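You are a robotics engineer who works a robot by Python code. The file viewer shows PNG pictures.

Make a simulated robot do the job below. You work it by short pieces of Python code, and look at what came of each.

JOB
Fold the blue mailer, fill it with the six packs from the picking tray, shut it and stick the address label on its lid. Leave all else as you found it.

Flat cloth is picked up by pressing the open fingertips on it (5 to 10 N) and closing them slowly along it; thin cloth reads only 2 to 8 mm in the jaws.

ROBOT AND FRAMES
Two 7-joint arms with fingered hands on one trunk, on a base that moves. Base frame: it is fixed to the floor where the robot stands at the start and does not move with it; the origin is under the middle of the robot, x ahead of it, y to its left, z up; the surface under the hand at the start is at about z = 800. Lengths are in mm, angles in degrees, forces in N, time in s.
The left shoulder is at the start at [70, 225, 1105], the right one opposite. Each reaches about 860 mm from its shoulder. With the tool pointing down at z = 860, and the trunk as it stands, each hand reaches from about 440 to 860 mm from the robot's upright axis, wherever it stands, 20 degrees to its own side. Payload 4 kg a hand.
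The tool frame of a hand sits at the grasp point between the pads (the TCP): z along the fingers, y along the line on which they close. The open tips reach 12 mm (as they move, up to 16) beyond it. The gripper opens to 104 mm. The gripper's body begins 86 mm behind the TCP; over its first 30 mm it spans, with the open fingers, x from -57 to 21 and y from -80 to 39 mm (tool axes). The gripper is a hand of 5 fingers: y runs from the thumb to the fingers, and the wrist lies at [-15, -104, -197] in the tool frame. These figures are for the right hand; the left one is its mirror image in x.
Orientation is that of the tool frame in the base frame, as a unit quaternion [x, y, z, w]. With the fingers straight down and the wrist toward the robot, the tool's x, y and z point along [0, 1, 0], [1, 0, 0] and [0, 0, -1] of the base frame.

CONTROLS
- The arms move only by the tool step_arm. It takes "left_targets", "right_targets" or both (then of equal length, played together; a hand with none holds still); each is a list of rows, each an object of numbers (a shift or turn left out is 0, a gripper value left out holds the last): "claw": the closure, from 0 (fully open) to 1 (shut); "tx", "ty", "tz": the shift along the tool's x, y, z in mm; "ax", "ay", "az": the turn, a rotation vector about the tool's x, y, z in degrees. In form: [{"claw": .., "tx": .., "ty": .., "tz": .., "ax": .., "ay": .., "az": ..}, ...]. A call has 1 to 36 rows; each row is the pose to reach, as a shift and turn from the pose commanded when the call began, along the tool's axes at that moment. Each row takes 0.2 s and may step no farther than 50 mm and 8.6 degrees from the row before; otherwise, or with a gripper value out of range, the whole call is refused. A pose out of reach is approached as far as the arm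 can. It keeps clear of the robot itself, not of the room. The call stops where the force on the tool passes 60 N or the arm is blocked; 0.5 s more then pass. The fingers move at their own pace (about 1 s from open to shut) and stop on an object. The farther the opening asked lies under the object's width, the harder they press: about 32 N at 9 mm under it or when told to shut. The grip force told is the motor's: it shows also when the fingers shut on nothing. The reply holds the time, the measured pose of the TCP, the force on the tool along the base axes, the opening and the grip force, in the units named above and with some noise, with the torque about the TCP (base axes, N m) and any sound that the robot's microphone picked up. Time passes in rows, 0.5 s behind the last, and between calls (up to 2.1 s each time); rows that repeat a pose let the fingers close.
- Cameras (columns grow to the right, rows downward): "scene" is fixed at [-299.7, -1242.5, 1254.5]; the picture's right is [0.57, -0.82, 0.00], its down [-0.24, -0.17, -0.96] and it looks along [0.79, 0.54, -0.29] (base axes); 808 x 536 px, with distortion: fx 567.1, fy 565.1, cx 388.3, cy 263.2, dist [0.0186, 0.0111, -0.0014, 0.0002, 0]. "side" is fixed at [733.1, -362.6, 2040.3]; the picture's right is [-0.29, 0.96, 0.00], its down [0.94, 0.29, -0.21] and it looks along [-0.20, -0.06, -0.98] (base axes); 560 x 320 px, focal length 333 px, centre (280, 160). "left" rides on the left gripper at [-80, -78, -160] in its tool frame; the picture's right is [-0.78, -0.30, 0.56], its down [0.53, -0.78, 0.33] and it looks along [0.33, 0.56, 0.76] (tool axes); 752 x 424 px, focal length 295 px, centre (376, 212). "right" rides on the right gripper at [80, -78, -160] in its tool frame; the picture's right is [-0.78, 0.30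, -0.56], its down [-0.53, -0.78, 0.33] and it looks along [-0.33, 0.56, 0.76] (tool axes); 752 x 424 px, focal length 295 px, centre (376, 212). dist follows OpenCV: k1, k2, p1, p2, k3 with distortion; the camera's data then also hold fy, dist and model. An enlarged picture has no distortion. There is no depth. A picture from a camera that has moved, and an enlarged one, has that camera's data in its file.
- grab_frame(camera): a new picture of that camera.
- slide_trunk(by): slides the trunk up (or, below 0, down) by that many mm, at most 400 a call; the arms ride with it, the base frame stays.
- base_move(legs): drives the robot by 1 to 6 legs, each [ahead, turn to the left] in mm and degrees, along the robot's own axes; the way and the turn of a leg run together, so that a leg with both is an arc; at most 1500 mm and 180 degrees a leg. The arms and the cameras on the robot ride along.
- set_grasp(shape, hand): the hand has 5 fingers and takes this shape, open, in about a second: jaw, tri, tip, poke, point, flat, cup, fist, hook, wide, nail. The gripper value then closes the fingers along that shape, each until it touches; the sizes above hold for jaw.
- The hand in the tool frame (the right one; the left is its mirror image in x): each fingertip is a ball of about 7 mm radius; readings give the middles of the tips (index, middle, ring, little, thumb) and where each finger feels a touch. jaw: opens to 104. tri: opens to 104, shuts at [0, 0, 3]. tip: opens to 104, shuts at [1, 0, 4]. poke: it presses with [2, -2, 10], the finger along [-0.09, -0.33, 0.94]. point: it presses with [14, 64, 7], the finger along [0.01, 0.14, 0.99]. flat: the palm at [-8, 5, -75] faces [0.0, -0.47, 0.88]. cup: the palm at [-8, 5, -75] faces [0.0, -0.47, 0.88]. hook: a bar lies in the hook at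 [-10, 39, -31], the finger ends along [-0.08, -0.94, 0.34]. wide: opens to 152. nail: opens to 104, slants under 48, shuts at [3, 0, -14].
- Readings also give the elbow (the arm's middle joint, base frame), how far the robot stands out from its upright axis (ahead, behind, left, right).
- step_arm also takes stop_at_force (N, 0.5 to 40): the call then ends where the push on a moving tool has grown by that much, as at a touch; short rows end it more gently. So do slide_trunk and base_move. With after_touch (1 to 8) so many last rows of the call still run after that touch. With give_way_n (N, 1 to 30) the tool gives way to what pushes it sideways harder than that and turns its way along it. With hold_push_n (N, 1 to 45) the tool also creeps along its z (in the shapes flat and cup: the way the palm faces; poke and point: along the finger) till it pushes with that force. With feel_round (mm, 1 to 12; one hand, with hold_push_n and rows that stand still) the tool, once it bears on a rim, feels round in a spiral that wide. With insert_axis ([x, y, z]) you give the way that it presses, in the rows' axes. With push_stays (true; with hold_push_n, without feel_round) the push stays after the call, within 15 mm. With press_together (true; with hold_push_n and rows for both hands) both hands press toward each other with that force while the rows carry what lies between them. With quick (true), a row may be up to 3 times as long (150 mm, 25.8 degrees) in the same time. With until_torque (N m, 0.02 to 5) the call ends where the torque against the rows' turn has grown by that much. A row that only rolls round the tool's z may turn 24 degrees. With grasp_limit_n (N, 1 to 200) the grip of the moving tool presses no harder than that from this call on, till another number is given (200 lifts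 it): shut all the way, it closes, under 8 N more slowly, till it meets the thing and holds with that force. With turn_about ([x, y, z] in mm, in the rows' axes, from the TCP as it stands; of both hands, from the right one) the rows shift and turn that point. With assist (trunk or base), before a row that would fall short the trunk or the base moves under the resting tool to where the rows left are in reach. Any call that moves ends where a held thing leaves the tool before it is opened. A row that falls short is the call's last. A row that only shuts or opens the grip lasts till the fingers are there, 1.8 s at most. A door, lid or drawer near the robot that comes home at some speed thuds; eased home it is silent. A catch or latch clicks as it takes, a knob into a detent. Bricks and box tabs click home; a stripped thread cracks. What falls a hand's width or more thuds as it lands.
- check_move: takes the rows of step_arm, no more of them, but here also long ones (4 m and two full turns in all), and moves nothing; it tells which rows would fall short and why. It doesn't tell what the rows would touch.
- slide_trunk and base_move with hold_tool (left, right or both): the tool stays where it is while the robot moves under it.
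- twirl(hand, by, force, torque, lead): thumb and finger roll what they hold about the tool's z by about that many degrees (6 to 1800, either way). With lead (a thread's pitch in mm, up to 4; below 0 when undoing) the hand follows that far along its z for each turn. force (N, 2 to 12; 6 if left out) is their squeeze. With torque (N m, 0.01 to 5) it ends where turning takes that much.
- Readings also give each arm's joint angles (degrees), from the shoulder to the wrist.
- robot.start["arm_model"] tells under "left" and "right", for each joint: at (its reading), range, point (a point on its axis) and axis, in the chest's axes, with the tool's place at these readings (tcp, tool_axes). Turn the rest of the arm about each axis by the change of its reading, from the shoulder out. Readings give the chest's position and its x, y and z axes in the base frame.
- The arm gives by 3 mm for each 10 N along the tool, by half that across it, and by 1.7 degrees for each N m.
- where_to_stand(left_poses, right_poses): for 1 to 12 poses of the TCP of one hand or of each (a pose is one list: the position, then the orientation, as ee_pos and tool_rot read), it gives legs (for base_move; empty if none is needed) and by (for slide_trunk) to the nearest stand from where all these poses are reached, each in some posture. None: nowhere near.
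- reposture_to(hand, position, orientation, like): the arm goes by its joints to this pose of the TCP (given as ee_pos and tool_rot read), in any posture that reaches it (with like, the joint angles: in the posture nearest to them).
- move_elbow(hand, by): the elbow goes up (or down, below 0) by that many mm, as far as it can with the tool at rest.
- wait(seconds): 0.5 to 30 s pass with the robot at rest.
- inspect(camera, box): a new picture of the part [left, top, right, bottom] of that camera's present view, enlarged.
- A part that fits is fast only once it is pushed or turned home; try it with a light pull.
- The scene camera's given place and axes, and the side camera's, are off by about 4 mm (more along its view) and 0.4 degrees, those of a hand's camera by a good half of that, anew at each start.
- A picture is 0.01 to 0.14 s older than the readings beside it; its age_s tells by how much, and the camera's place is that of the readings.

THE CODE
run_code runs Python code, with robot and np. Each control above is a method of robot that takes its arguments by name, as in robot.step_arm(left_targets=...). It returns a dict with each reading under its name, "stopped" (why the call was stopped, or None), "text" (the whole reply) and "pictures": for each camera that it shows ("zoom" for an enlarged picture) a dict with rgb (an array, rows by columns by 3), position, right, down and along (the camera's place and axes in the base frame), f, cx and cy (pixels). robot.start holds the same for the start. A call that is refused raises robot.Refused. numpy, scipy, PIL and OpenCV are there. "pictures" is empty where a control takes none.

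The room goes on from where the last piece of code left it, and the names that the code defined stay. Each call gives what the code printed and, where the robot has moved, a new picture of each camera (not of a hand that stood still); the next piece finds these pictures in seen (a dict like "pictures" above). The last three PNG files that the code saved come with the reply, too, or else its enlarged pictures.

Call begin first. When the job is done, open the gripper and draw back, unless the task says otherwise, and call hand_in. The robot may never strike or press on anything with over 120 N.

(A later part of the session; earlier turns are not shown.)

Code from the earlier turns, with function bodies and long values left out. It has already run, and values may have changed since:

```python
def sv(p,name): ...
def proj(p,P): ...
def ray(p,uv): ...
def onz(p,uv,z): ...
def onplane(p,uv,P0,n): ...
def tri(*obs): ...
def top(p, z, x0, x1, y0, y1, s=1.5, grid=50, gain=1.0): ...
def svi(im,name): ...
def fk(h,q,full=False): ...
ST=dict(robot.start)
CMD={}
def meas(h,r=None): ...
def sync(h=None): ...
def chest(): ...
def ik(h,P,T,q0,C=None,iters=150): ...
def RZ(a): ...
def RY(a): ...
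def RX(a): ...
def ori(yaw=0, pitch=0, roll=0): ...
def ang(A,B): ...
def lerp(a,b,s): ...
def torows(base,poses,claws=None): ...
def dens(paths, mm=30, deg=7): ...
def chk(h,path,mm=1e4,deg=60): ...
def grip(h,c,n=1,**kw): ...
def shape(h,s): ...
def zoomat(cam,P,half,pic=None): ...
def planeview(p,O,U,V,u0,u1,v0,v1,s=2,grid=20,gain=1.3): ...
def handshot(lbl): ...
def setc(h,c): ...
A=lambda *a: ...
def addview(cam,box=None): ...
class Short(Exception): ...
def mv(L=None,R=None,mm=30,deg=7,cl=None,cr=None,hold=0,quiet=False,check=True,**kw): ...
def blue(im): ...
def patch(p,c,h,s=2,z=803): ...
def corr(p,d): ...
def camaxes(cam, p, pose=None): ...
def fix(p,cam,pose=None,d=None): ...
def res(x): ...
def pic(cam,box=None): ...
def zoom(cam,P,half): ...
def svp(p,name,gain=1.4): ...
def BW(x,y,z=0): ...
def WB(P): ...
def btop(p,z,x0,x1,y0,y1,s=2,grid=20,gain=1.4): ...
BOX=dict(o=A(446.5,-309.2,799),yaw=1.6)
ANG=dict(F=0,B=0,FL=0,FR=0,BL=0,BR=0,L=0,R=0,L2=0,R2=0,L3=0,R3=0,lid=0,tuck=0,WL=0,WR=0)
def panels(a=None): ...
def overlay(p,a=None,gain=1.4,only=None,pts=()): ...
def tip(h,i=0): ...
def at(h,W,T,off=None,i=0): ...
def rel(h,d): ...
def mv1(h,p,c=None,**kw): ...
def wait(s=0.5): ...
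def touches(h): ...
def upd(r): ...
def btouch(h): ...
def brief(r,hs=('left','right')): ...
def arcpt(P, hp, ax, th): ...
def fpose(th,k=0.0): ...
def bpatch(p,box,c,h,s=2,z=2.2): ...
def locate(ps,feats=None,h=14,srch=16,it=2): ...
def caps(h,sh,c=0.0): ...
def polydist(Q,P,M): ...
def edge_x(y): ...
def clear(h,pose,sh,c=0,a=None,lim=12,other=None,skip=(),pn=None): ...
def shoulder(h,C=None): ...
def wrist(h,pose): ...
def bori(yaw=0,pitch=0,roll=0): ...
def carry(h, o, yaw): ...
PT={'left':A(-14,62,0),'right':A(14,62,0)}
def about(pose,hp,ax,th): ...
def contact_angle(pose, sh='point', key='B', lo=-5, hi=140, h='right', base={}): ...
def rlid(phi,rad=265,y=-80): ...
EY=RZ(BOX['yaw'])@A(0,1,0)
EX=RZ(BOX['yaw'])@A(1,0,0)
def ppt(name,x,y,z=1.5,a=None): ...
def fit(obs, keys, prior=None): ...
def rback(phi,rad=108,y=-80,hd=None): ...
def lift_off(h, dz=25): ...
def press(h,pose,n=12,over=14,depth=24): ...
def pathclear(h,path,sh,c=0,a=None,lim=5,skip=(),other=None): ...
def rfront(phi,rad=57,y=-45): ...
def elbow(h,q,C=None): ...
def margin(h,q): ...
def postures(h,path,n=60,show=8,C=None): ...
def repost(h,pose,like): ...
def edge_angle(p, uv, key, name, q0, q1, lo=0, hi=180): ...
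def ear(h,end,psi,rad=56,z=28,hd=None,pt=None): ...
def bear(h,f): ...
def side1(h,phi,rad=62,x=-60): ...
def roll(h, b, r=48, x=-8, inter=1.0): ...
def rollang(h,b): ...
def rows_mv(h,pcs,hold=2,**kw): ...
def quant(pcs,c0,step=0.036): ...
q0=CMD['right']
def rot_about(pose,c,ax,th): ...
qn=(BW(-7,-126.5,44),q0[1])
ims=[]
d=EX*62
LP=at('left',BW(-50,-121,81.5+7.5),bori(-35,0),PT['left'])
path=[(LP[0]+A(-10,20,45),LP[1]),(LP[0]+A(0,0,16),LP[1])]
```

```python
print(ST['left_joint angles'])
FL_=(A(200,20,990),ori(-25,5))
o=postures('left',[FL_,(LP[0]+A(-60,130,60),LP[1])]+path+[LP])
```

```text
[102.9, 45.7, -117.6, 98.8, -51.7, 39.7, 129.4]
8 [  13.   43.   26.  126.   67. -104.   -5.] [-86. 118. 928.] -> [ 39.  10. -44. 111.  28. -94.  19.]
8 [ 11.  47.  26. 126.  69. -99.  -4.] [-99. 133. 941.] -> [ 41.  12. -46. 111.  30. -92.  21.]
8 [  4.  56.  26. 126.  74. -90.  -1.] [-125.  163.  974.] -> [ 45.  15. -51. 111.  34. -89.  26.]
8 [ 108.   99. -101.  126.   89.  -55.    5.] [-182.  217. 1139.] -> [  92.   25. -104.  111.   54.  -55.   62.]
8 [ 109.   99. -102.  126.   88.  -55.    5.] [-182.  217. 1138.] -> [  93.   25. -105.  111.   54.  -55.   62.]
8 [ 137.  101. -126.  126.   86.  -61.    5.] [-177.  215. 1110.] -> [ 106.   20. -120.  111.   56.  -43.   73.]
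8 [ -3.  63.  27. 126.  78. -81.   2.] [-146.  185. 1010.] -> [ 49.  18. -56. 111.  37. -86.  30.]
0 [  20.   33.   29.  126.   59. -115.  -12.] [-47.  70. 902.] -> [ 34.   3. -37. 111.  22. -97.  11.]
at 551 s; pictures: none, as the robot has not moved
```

```python
FL_=(A(170,60,1000),ori(-40,5))
mv(L=FL_,mm=20,hold=1)
repost('left',FL_,[80,95,-75,126,85,-55,0])
W=[(LP[0]+A(-60,130,60),LP[1])]+path
print(pathclear('left',W,'point',lim=15,other=(meas('right'),'jaw',0.9)))
mv(L=W[0],mm=20,hold=1); mv(L=W[1],mm=20,hold=1); mv(L=W[2],mm=10,hold=2); print(ST['left_joint angles'])
svi(overlay(zoom('side',BW(-30,-60,60),110)),'a.png'); svi(overlay(zoom('left',BW(-50,-121,80),50),pts=[BW(-50,-121,81.5)],only=['R2','R','F']),'b.png'); svi(overlay(zoom('right',BW(-50,-121,80),50),pts=[BW(-50,-121,81.5)],only=['R2','R','F']),'c.png')
```

```text
L [-210.3  352.2  200.3] F [0.0, 0.3, -0.3] T [0.02, -0.01, 0.01] w 0.0 g 0.1 touch None
  off left [-2.8 -3.   0.9] 0.2
L [-206.9  355.6  199.9] F [-0.1, -0.2, 0.4] T [0.0, -0.02, 0.03] w 0.0 g 0.1 touch None
[65.9, 106.0, -65.2, 118.2, 117.5, -50.9, -32.8] [-215.9, 212.0, 1194.1]
{'index/other palm': 25}
L [-164.6   51.3  147.4] F [0.2, 0.0, 0.7] T [-0.03, 0.0, 0.0] w 0.0 g 0.1 touch None
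L [-103.5  -54.9  134.3] F [0.8, 0.3, 0.4] T [0.02, 0.03, 0.04] w 0.0 g 0.1 touch None
L [-92.9 -74.4 103.6] F [0.03, -0.37, 0.25] T [0.01, -0.01, -0.03] w 0.0 g 0.0 touch None
[66.6, 24.7, -73.8, 111.7, 46.7, -76.0, 44.1]
at 567 s; pictures: scene, left, side, a.png, b.png, c.png
```

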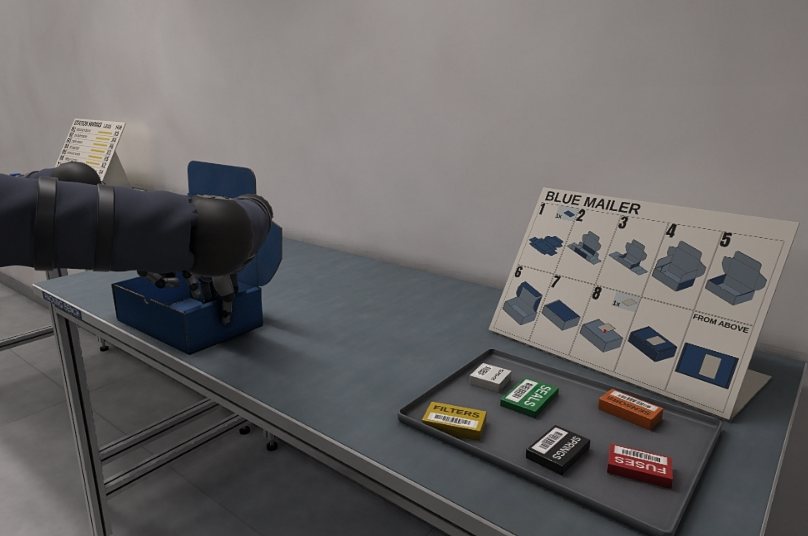

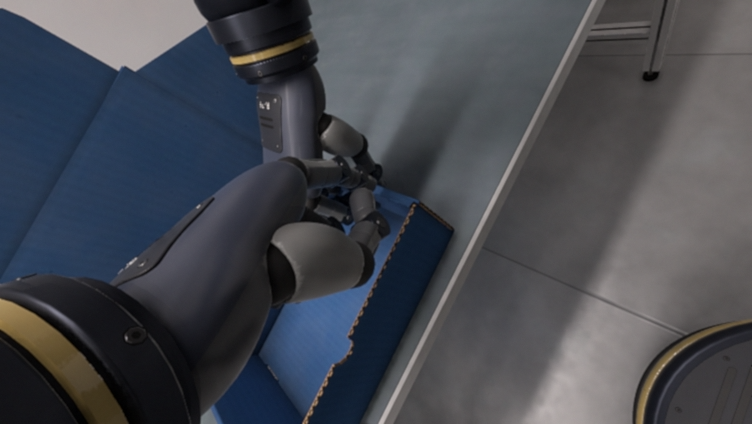

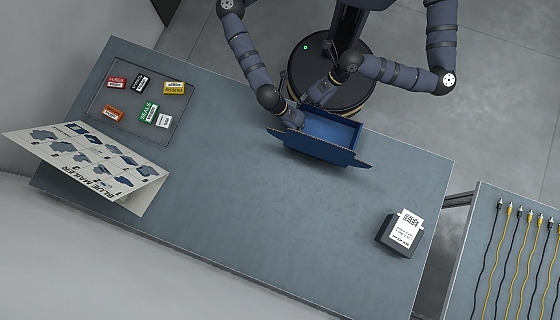

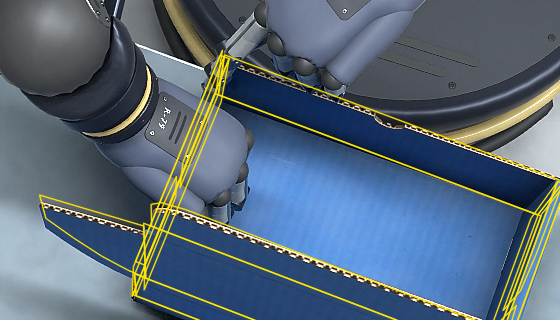

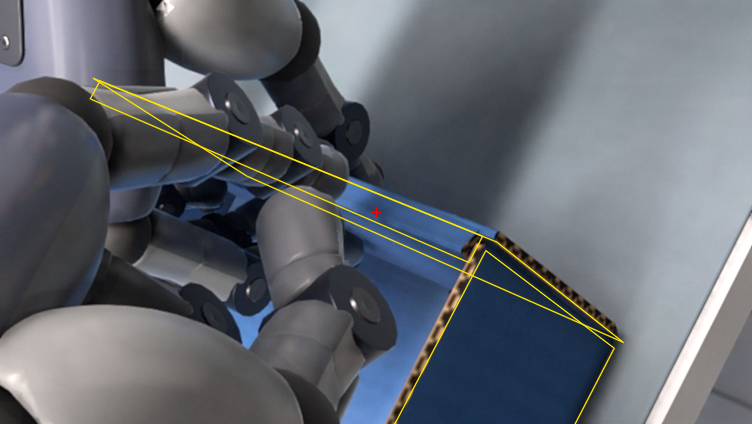

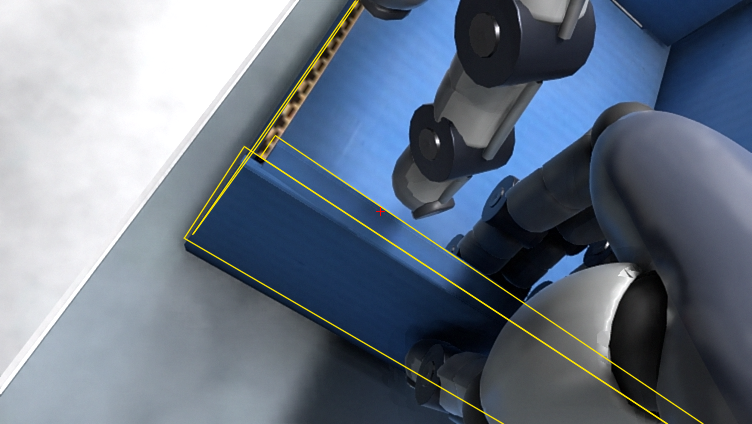

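```python
BOX['o']=BW(1.5,-1.2,0)
r=rows_mv('right',[(CMD['right'],1.0)]*3,hold=2,grasp_limit_n=5)
LP=at('left',BW(-52,-120.3,81.5+7.5),bori(-35,0),PT['left'])
mv(L=(LP[0]+A(0,0,9),LP[1]),quiet=True)
r=mv(L=rel('left',[0,0,-14]),mm=1.2,stop_at_force=3)
for k in range(4):
    r=mv(L=rel('left',[0,0,-4]),mm=1.5,hold=2); brief(r,['right'])
    if 'click' in r['text'] or r['left_mean force'][2]>18 or not btouch('left'): break
```

```text
R [  -4.5 -122.2   43.3] F [0.25, 0.22, 3.52] T [0.0, -0.03, 0.02] w 8.8 g 4.8 touch [[-10.3, -116.1, 37.9], [5.9, -116.8, 37.3], [23.7, -116.0, 42.2], None, [-4.1, -126.6, 41.5]]
   off [ 4.3  2.8 -0.7] 0.3
L [-95.  -73.6  88.4] F [-0.6, 0.9, 1.6] T [-0.06, -0.03, 0.01] w 96.0 g 0.2 touch [[-50.7, -121.3, 84.3], None, None, None, None]
  t 572.1 stopped: stopped in row 12 (left hand): the force on the tool changed by as much as  | 
  off left [-0.3 -0.3  4.4] 0.4
L [-94.2 -73.3  86.6] F [-0.67, 0.69, 6.62] T [-0.32, -0.27, -0.05] w 0.0 g 0.1 touch [[-52.2, -120.1, 82.5], None, None, None, None]
R [  -4.7 -122.    43.5] F [1.3, -0.14, 0.44] T [0.0, 0.02, 0.05] w 9.1 g 4.9 touch [[-10.2, -116.1, 39.4], [4.7, -116.2, 38.3], [22.6, -116.2, 42.0], None, [-5.7, -126.5, 41.2]]
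L [-95.  -74.4  83.4] F [-1.33, 0.72, 8.94] T [-0.44, -0.37, -0.01] w 0.0 g 0.2 touch [[-52.0, -121.0, 81.3], None, None, None, None]
  off left [-0.1 -0.8  3. ] 1.0
R [  -4.8 -122.    43.5] F [1.99, 0.21, 0.27] T [-0.01, 0.03, 0.0] w 9.1 g 5.2 touch [[-10.8, -116.9, 39.8], [6.0, -116.5, 37.9], [23.7, -115.9, 42.9], None, [-4.8, -126.2, 41.3]]
L [-94.5 -75.8  82.4] F [-1.95, 0.01, 12.39] T [-0.63, -0.46, -0.05] w 0.0 g 0.1 touch [[-50.5, -123.4, 82.0], None, None, None, None]
  off left [ 0.3 -2.3  6. ] 1.5
R [  -5.  -122.1   43.5] F [2.31, 0.06, -0.05] T [-0.01, 0.01, -0.02] w 9.1 g 4.6 touch [[-10.7, -116.7, 38.8], [6.1, -116.8, 38.5], [23.6, -116.1, 41.7], None, [-4.9, -126.3, 41.6]]
L [-93.2 -75.6  81.1] F [-1.47, -0.03, 16.37] T [-0.89, -0.71, -0.06] w 0.0 g 0.1 touch [[-47.7, -121.8, 81.1], None, None, None, None]
  off left [ 1.6 -2.2  8.7] 2.2
R [  -5.2 -122.2   43.6] F [2.56, -0.36, 0.23] T [0.02, -0.02, 0.0] w 9.1 g 5.1 touch [[-11.2, -116.4, 39.5], [5.0, -116.5, 37.3], [23.0, -116.5, 42.3], None, [-5.2, -126.7, 41.8]]
at 577 s; pictures: scene, left, side
```

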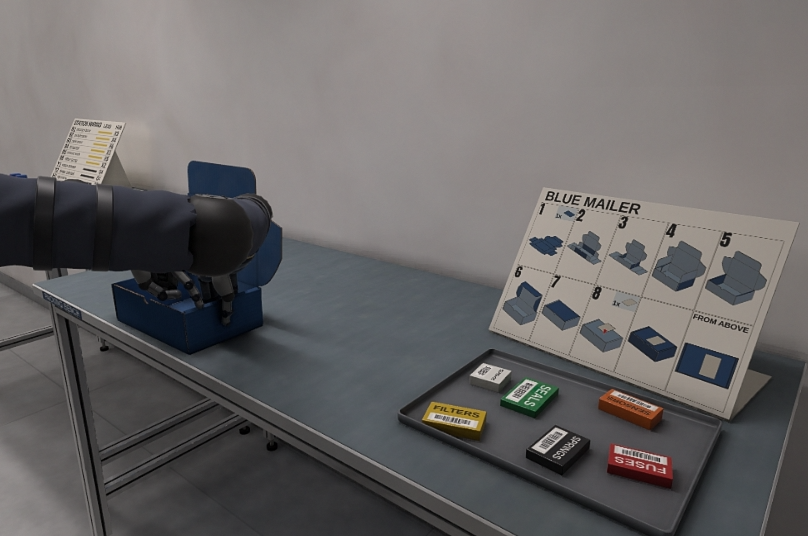

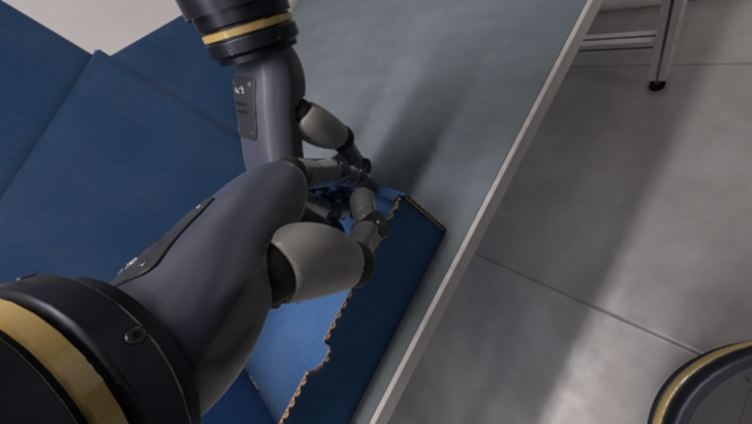

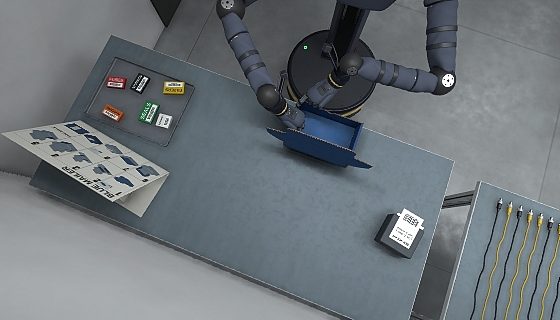

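```python
q=(meas('right')[0],CMD['right'][1]); q=CMD['right']
r=rows_mv('right',[(q,0.85),(q,0.85),(q,0.78)],hold=3,grasp_limit_n=200); brief(r,['left'])
```

```text
R [  -6.2 -123.    43.7] F [0.33, -0.11, -0.28] T [-0.01, -0.01, 0.03] w 23.9 g 0.1 touch None
   off [ 2.5  2.1 -0.3] 0.2
L [-92.9 -75.3  81.1] F [-0.84, -0.27, 16.39] T [-0.81, -0.69, -0.03] w 95.9 g 0.1 touch [[-45.9, -121.5, 80.6], None, None, None, None]
at 580 s; pictures: scene, right, left, side
```

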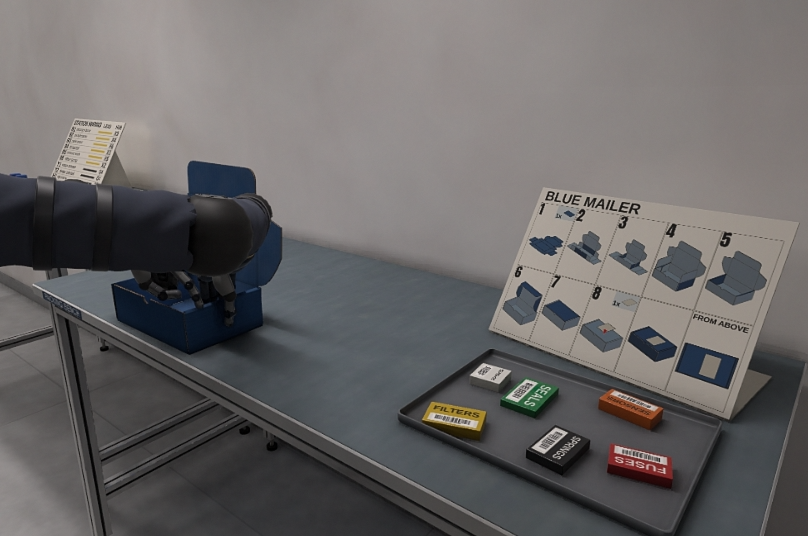

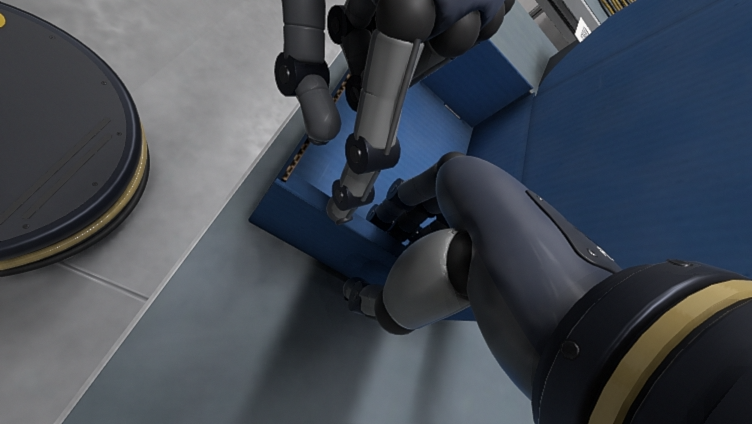

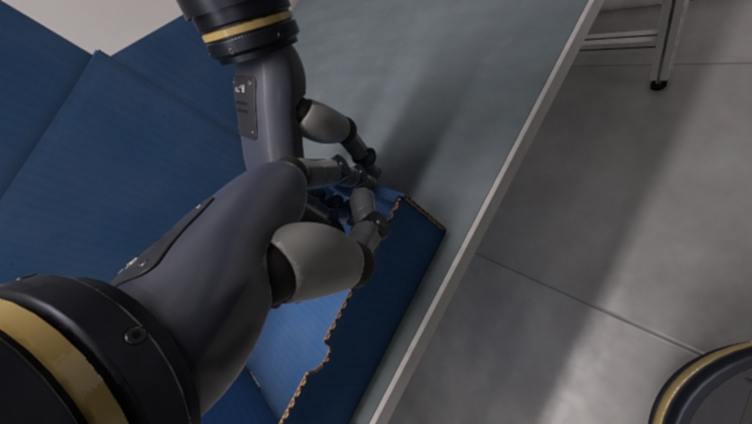

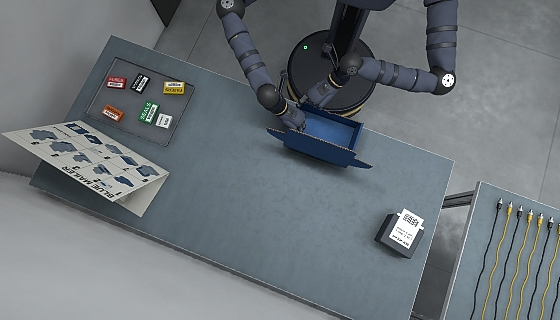

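```python
r=mv(L=rel('left',[0,0,22]),mm=3,hold=2); brief(r,['right'])
VL=at('left',BW(-20,-10,110),bori(-75,0),PT['left'])
print(pathclear('left',[(CMD['left'][0]+A(0,30,25),CMD['left'][1]),VL],'point',lim=15,other=(meas('right'),'jaw',0.78)))
r=mv(L=[(CMD['left'][0]+A(0,30,25),CMD['left'][1]),VL],mm=20,hold=2); brief(r,['right'])
svp(zoom('left',BW(0,-119,5),60),'a.png',2.0); svp(zoom('right',BW(0,119,5),60),'b.png',2.0)
```

```text
L [-93.9 -72.   93. ] F [0.2, -0.11, -0.43] T [0.01, 0.01, 0.03] w 95.9 g 0.0 touch None
R [  -4.7 -123.    42.7] F [0.23, -0.55, 0.42] T [0.0, 0.02, -0.02] w 23.9 g 0.1 touch None
{'index/R2': 13, 'index/R3': 13, 'index/other palm': 17, 'index/other index': 21}
L [-23.   52.5 108.7] F [0.33, -0.09, 0.05] T [0.02, -0.01, 0.02] w 0.0 g 0.0 touch None
R [  -4.8 -123.1   42.5] F [-0.13, 0.13, 0.32] T [0.03, 0.02, 0.0] w 24.0 g 0.2 touch None
at 584 s; pictures: scene, left, side, a.png, b.png
```

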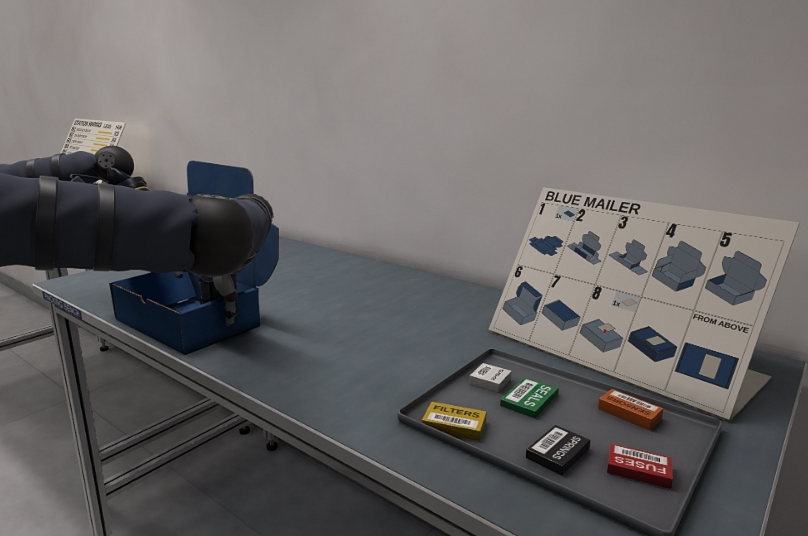

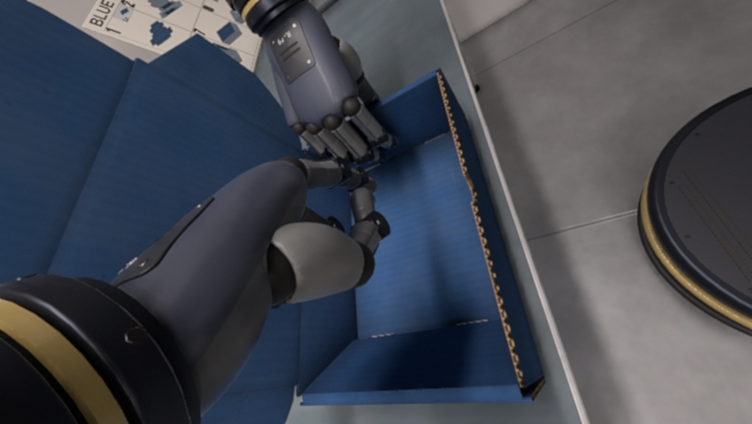

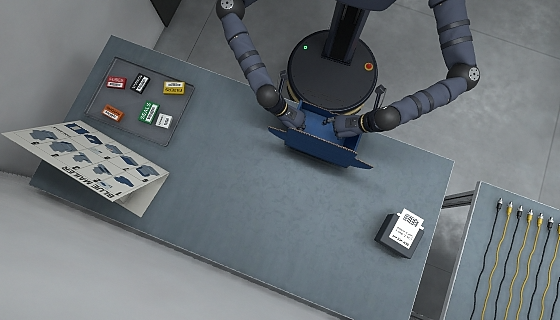

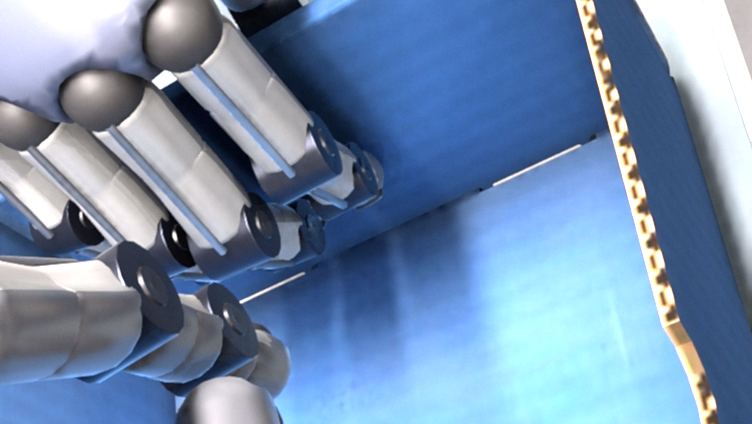

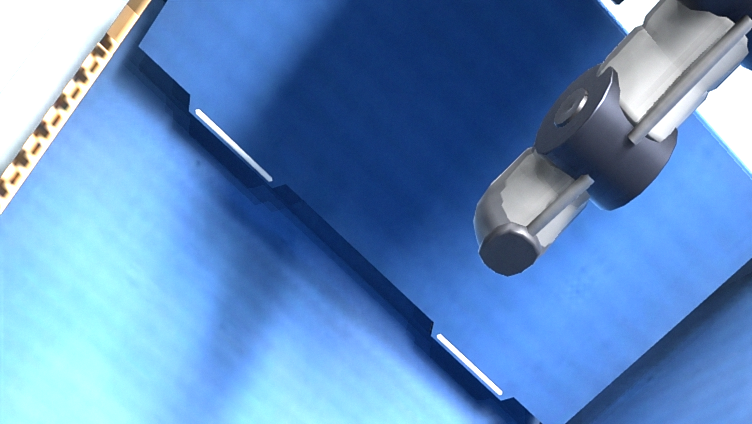

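```python
svp(zoom('side',BW(0,20,40),120),'a.png',1.8); svp(pic('right'),'b.png',2.0); svp(zoom('left',BW(-20,110,40),90),'c.png',2.0)
print(ST['left_wrist_force'],ST['left_joint angles'])
```

```text
[0.3, -0.2, 0.2] [68.7, 35.6, -65.9, 85.8, 92.8, -68.9, -35.3]
at 584 s; pictures: a.png, b.png, c.png
```

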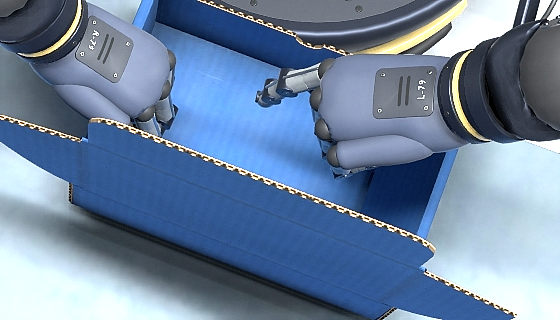

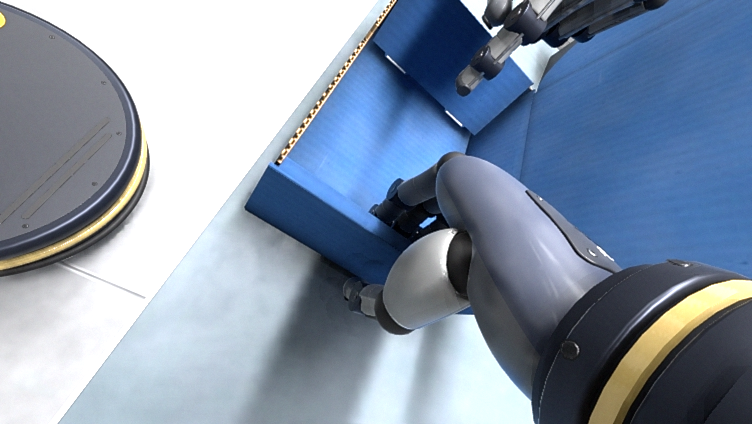

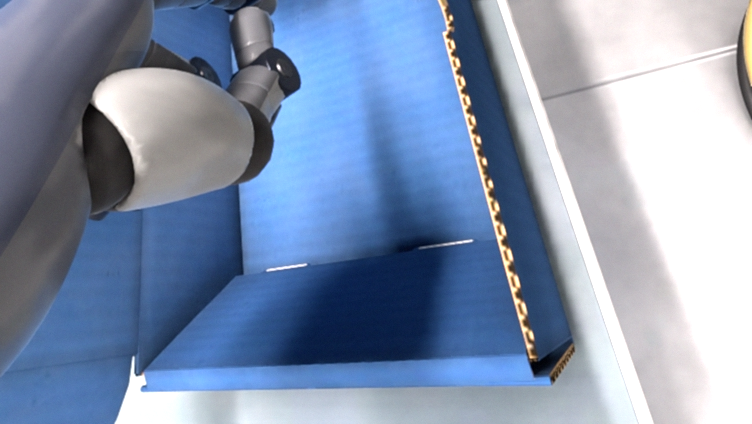

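```python
pl=pic('left'); c=onz(pl,(437,139),803.6); print(WB(c))
def tabshot(cam,c,half=14,g=1.6): return np.clip(zoom(cam,c,half)['rgb']*g,0,255).astype(np.uint8)[90:334]
ims=[tabshot('left',c)]
for k in range(2):
    r=wait(30); brief(r,['right']); ims.append(tabshot('left',c))
svi(np.vstack(ims),'a.png')
```

```text
[ -50.04523104 -110.14070412    3.        ]
R [  -4.8 -123.    42.4] F [-0.02, 0.04, -0.08] T [-0.02, -0.03, 0.0] w 23.9 g 0.0 touch None
R [  -4.8 -123.    42.4] F [-0.01, -0.04, -0.04] T [0.0, -0.01, 0.02] w 23.9 g 0.0 touch None
at 644 s; pictures: scene, side, a.png
```

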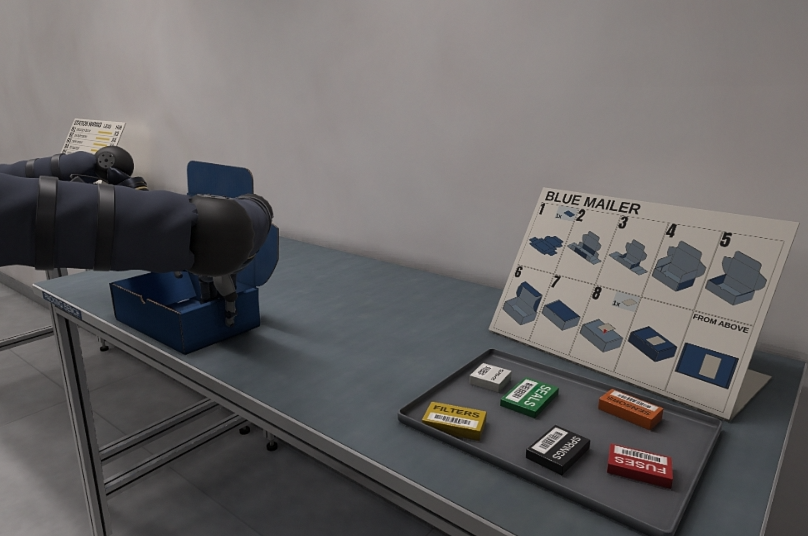

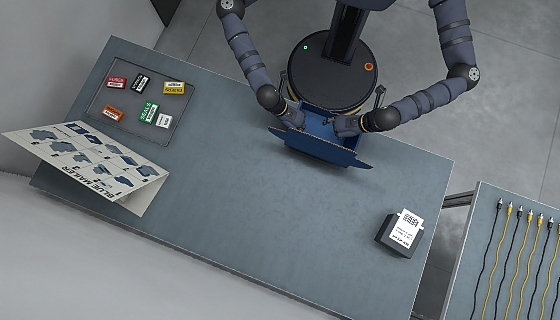

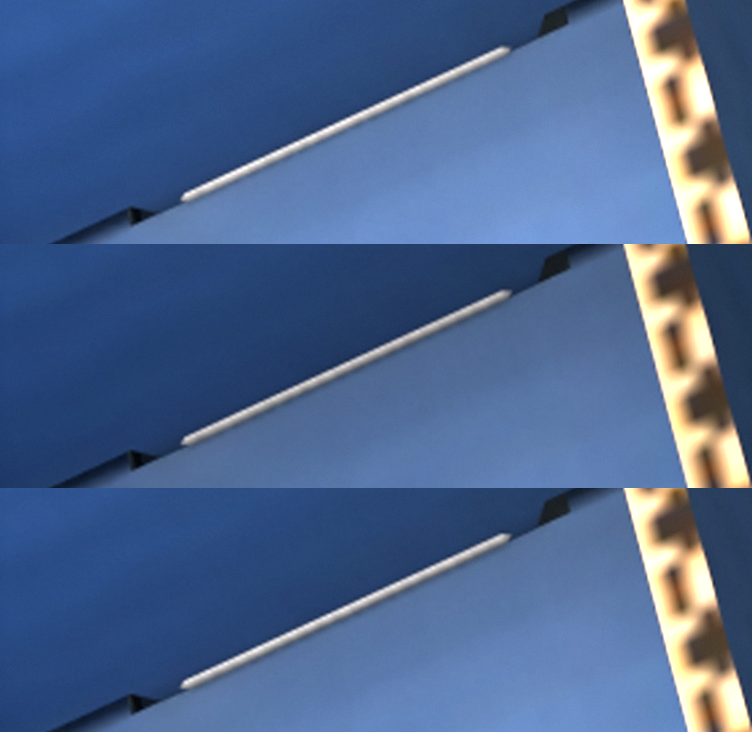

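```python
pl=pic('left'); pr=pic('right'); zl=zoom('left',BW(-20,110,40),90)
ANG.update(L=88,L2=80,L3=75)
fit([(pl,'F',(-159,-123,1.5),(438,71)),(zl,'F',(-159,123,1.5),(534,360)),(pr,'F',(-159,-123,1.5),(279,163)),(pr,'base',(-83,-127,0),(246,208)),(zl,'base',(-83,127,0),(573,343)),(pl,'base',(-43.5,-117.3,3),(437,139))],['x','y','yaw','F'])
svi(overlay(pl),'a.png'); svi(overlay(pr),'b.png'); svi(overlay(zoom('side',BW(0,0,60),140)),'c.png')
```

```text
{'x': 346.0, 'y': -307.9, 'yaw': -4.7, 'F': 90.2} res mm [0.8 0.4 1.2 2.3 2.  4.2]
at 644 s; pictures: a.png, b.png, c.png
```

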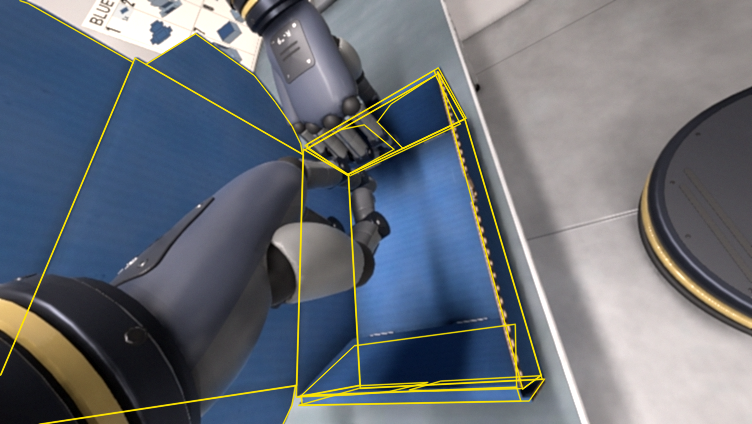

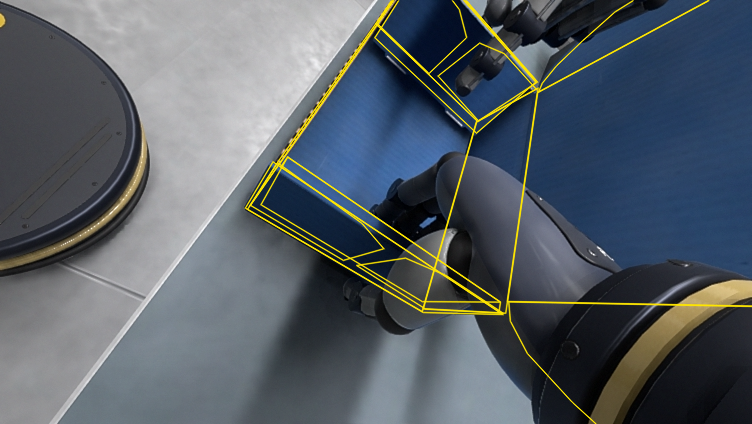

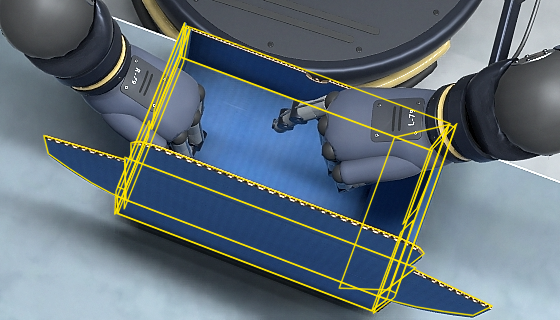

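```python
ANG.update(L3=70,F=90.2)
sync('right')
qn=(BW(-6,-122.5,43.5),CMD['right'][1])
r=rows_mv('right',[(qn,0.78)],hold=1)
r=rows_mv('right',[(qn,1.0)]*6,hold=3,grasp_limit_n=5)
LP=at('left',BW(-52,-117.5,81.5+7.5),bori(-35,0),PT['left'])
mv(L=[(LP[0]+A(-5,30,40),LP[1])],mm=20,hold=1,quiet=True); mv(L=(LP[0]+A(0,0,10),LP[1]),mm=10,hold=2)
r=mv(L=rel('left',[0,0,-14]),mm=1.2,stop_at_force=3)
for k in range(6):
    r=mv(L=rel('left',A(0,0,-4.5)+EY*0.7),mm=1.5,hold=2); brief(r,['right']); print(WB(tip('left')).round(1))
    if 'click' in r['text'] or r['left_mean force'][2]>24 or not btouch('left'): break
svp(zoom('right',BW(-70,-121,80),30),'a.png',2)
```

```text
R [  -8.9 -122.3   45. ] F [1.1, 0.7, 0.3] T [-0.01, 0.0, 0.02] w 24.0 g 0.0 touch None
   off [-2.9  0.4  1.5] 0.2
R [  -8.9 -122.2   45.3] F [-0.16, 0.31, 0.36] T [0.0, -0.05, 0.05] w 2.3 g 5.1 touch [[-15.0, -119.9, 40.5], [0.8, -120.6, 39.8], [19.8, -121.7, 43.8], [33.0, -120.8, 56.1], [-9.1, -130.2, 43.2]]
   off [-2.9  0.5  1.8] 0.3
L [-96.  -70.3  99. ] F [0.42, -0.08, -0.45] T [0.0, 0.0, -0.04] w 0.0 g 0.0 touch None
L [-93.8 -69.   86.7] F [-0.6, 1.0, 0.8] T [-0.04, -0.01, 0.02] w 95.9 g 0.1 touch [[-52.2, -120.0, 81.6], None, None, None, None]
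  t 654.9 stopped: stopped in row 12 (left hand): the force on the tool changed by as much as  | 
L [-93.5 -69.6  85.4] F [-1.5, 1.49, 6.0] T [-0.33, -0.28, -0.06] w 95.9 g 0.1 touch [[-45.9, -120.6, 80.7], None, None, None, None]
  off left [ 0.2 -1.3  3.2] 0.4
R [  -9.2 -122.3   45.3] F [1.12, -0.4, 0.1] T [0.01, 0.04, 0.1] w 1.8 g 5.0 touch [[-14.4, -120.4, 39.9], [0.2, -121.0, 39.2], [18.9, -121.5, 45.5], None, [-9.9, -129.9, 43.2]]
[ -50.  -117.    85.4]
L [-93.3 -68.6  83.5] F [-3.54, 2.5, 11.11] T [-0.61, -0.43, -0.04] w 0.1 g 0.1 touch [[-44.9, -119.1, 80.3], None, None, None, None]
  off left [ 0.4 -1.1  5.8] 1.3
R [  -9.3 -120.8   46.2] F [1.89, -1.28, 0.46] T [0.0, 0.02, 0.07] w 1.8 g 4.7 touch [[-14.9, -118.5, 40.5], [0.5, -120.1, 41.2], [18.9, -120.2, 45.3], None, [-8.9, -128.2, 44.5]]
[ -49.9 -116.1   84.5]
L [-95.4 -69.9  82.8] F [-3.75, 3.2, 14.93] T [-0.83, -0.72, -0.07] w 95.8 g 0.1 touch [[-46.7, -121.0, 80.8], None, None, None, None]
  t 659.0 stopped:  | heard: click, click
  off left [-1.8 -2.9  9.6] 2.0
R [  -9.3 -120.9   46. ] F [2.79, -1.59, 0.34] T [-0.01, -0.02, 0.06] w 3.3 g 5.7 touch [[-16.1, -118.1, 40.8], [1.2, -119.2, 40.9], [16.8, -120.2, 45.2], None, [-9.0, -129.1, 44.4]]
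  t 659.0 stopped:  | heard: click, click
[ -51.4 -118.4   86.4]
at 659 s; pictures: scene, right, left, side, a.png
```

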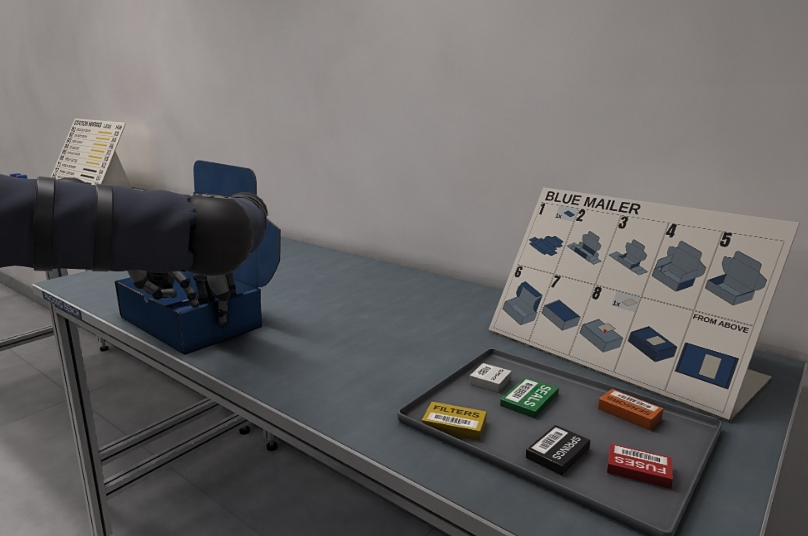

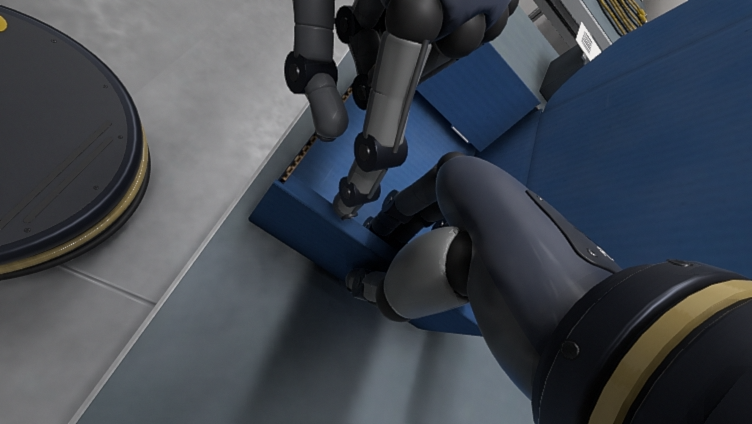

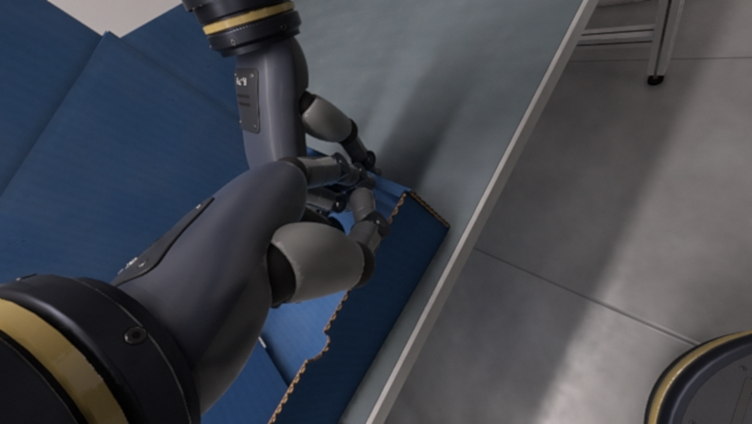

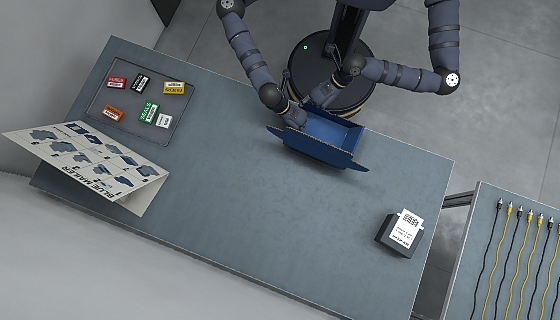

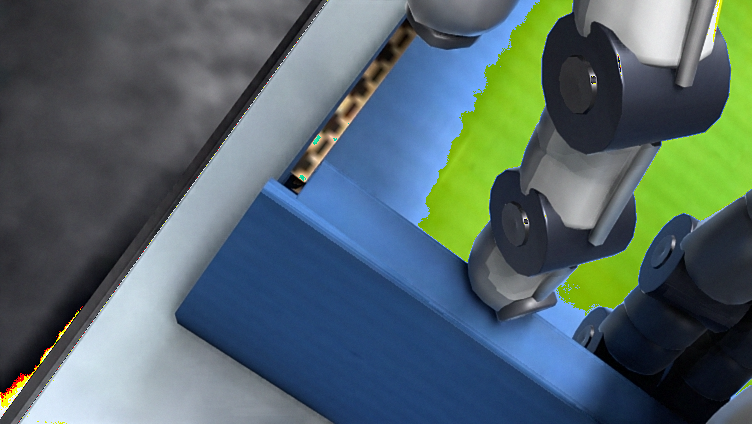

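```python
def svp(p,name,gain=1.4): svi(np.clip(np.array(p['rgb']).astype(float)*gain,0,255).astype(np.uint8),name)
for k in range(2):
    r=mv(L=rel('left',A(0,0,-4)-EY*0.5),mm=1.5,hold=2); print(WB(tip('left')).round(1))
    if r['left_mean force'][2]>21 or not btouch('left'): break
r=mv(L=rel('left',[0,0,32]),mm=2,hold=2); brief(r,['right'])
VL=at('left',BW(-25,-5,110),bori(-75,0),PT['left'])
r=mv(L=[(CMD['left'][0]+A(0,30,25),CMD['left'][1]),VL],mm=20,hold=2); brief(r,['right'])
svp(zoom('left',BW(-43,-119,5),14),'a.png',1.6)
q=CMD['right']; r=rows_mv('right',[(q,0.85),(q,0.85),(q,0.7)],hold=3,grasp_limit_n=200)
svp(zoom('left',BW(-43,-119,5),14),'b.png',1.6)
```

```text
L [-95.  -69.3  81.8] F [-5.36, 4.05, 20.04] T [-1.1, -0.87, -0.1] w 0.1 g 0.1 touch [[-46.5, -121.0, 81.6], None, None, None, None]
  off left [-1.3 -1.8 12.6] 2.8
[ -50.4 -117.2   84.6]
L [-94.4 -70.7  80.5] F [-5.27, 4.39, 23.38] T [-1.25, -1.06, -0.1] w 96.0 g 0.0 touch [[-45.5, -122.0, 80.6], None, None, None, None]
  off left [-0.8 -2.8 15.3] 3.4
[ -51.2 -118.    85. ]
L [-93.6 -69.   96.7] F [0.11, -0.11, 0.01] T [0.01, 0.04, -0.01] w 0.1 g 0.2 touch None
R [  -8.4 -123.4   44.7] F [-0.18, -0.28, 0.37] T [0.01, -0.06, 0.07] w 4.8 g 5.5 touch [[-14.9, -122.1, 39.3], [1.9, -121.7, 40.7], [18.0, -122.2, 44.4], None, [-8.2, -130.6, 43.0]]
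L [-27.9  58.8 108.3] F [0.07, 0.24, -0.19] T [-0.01, 0.0, 0.02] w 0.1 g 0.1 touch None
R [  -8.4 -123.4   44.7] F [-0.38, -0.57, 0.08] T [0.04, 0.01, 0.03] w 4.4 g 4.4 touch [[-15.2, -120.8, 38.9], [2.3, -121.9, 40.5], [18.5, -122.7, 43.1], None, [-8.2, -130.0, 43.0]]
R [  -8.3 -123.4   44.7] F [-0.2, 0.03, -0.12] T [-0.03, 0.05, 0.04] w 31.7 g 0.0 touch None
   off [-2.4 -0.7  1.2] 0.2
at 670 s; pictures: scene, right, left, side, a.png, b.png
```

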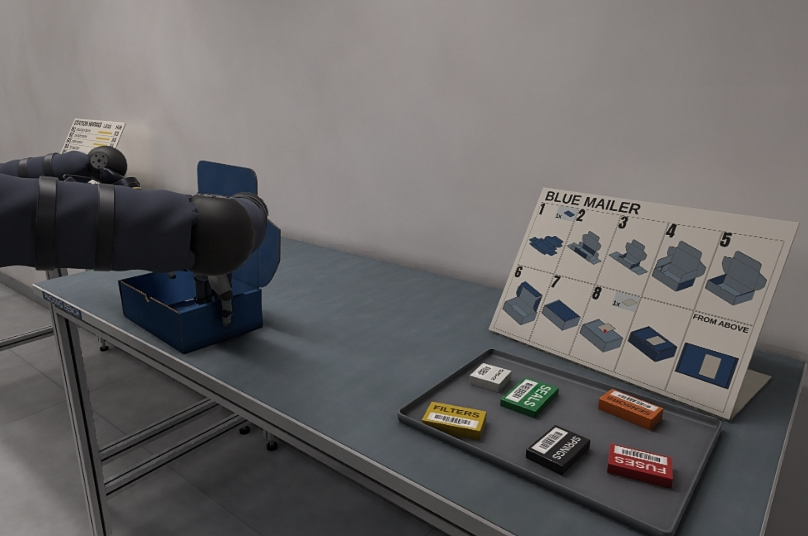

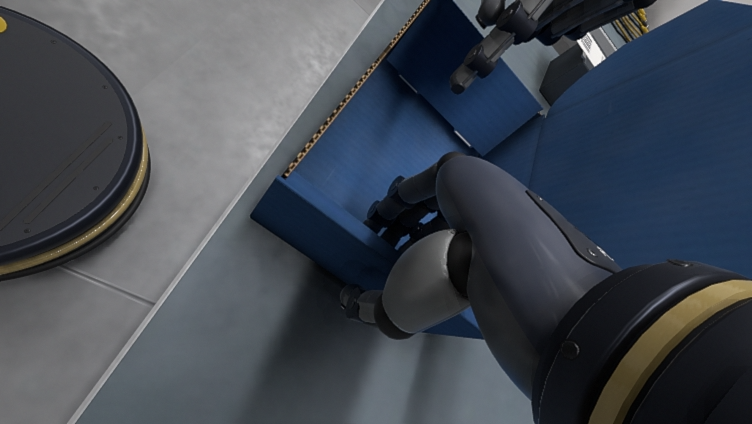

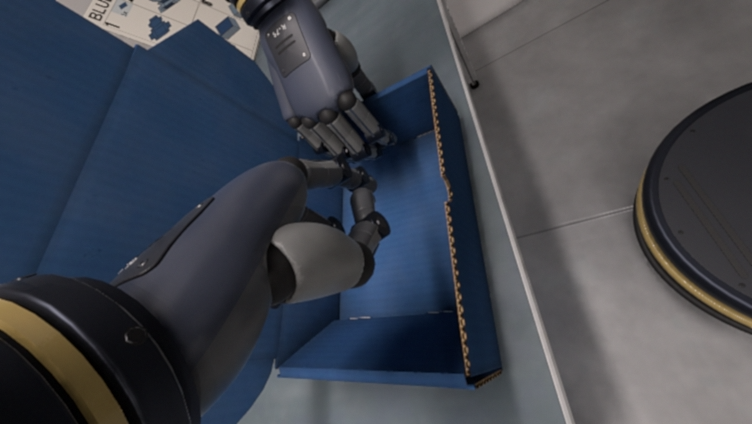

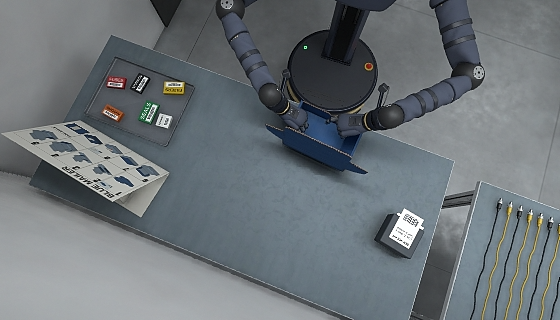

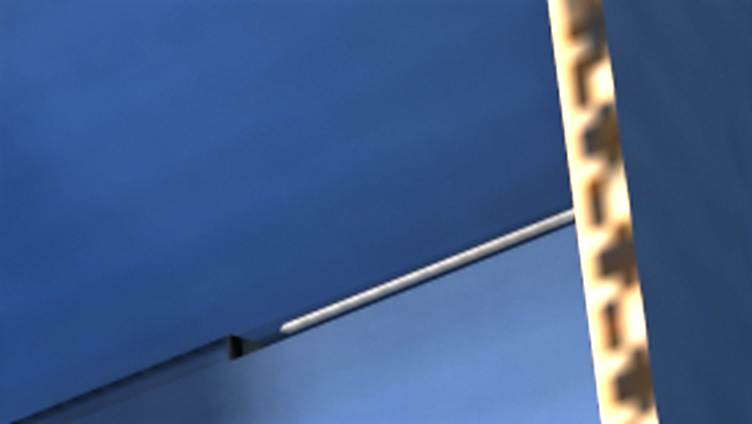

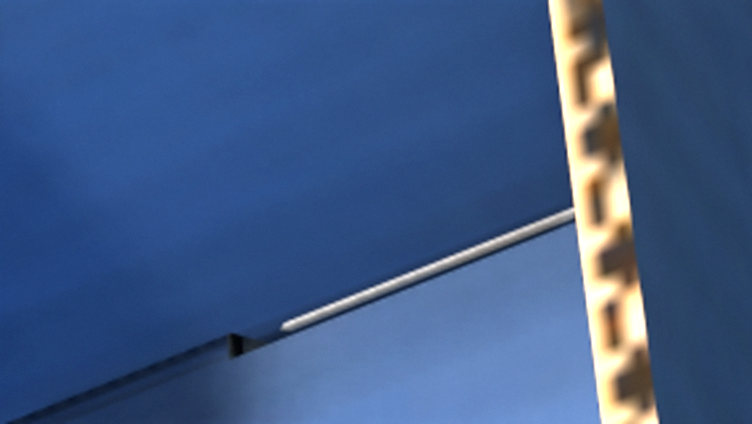

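```python
mv(R=rel('right',[0,0,65]),mm=12,hold=1)
mv(R=(BW(-40,-170,150),bori(70,0)),mm=20,hold=2); shape('right','point')
pl=pic('left'); pr=pic('right'); ps=zoom('side',BW(0,0,60),140)
svi(overlay(pl,only=['F']),'a.png'); svi(overlay(pr,only=['F']),'b.png'); svi(overlay(ps,only=['F']),'c.png')
```

```text
R [  -8.6 -122.3  108.9] F [0.5, 0.5, 1.0] T [0.01, -0.03, 0.01] w 31.7 g 0.0 touch None
  off right [-2.6  0.4  0.4] 0.2
R [ -42.  -168.1  152.2] F [-0.38, -0.22, 0.39] T [0.02, 0.0, -0.01] w 31.7 g 0.0 touch None
  off right [-1.8  2.1  2.2] 0.5
at 675 s; pictures: scene, right, side, a.png, b.png, c.png
```

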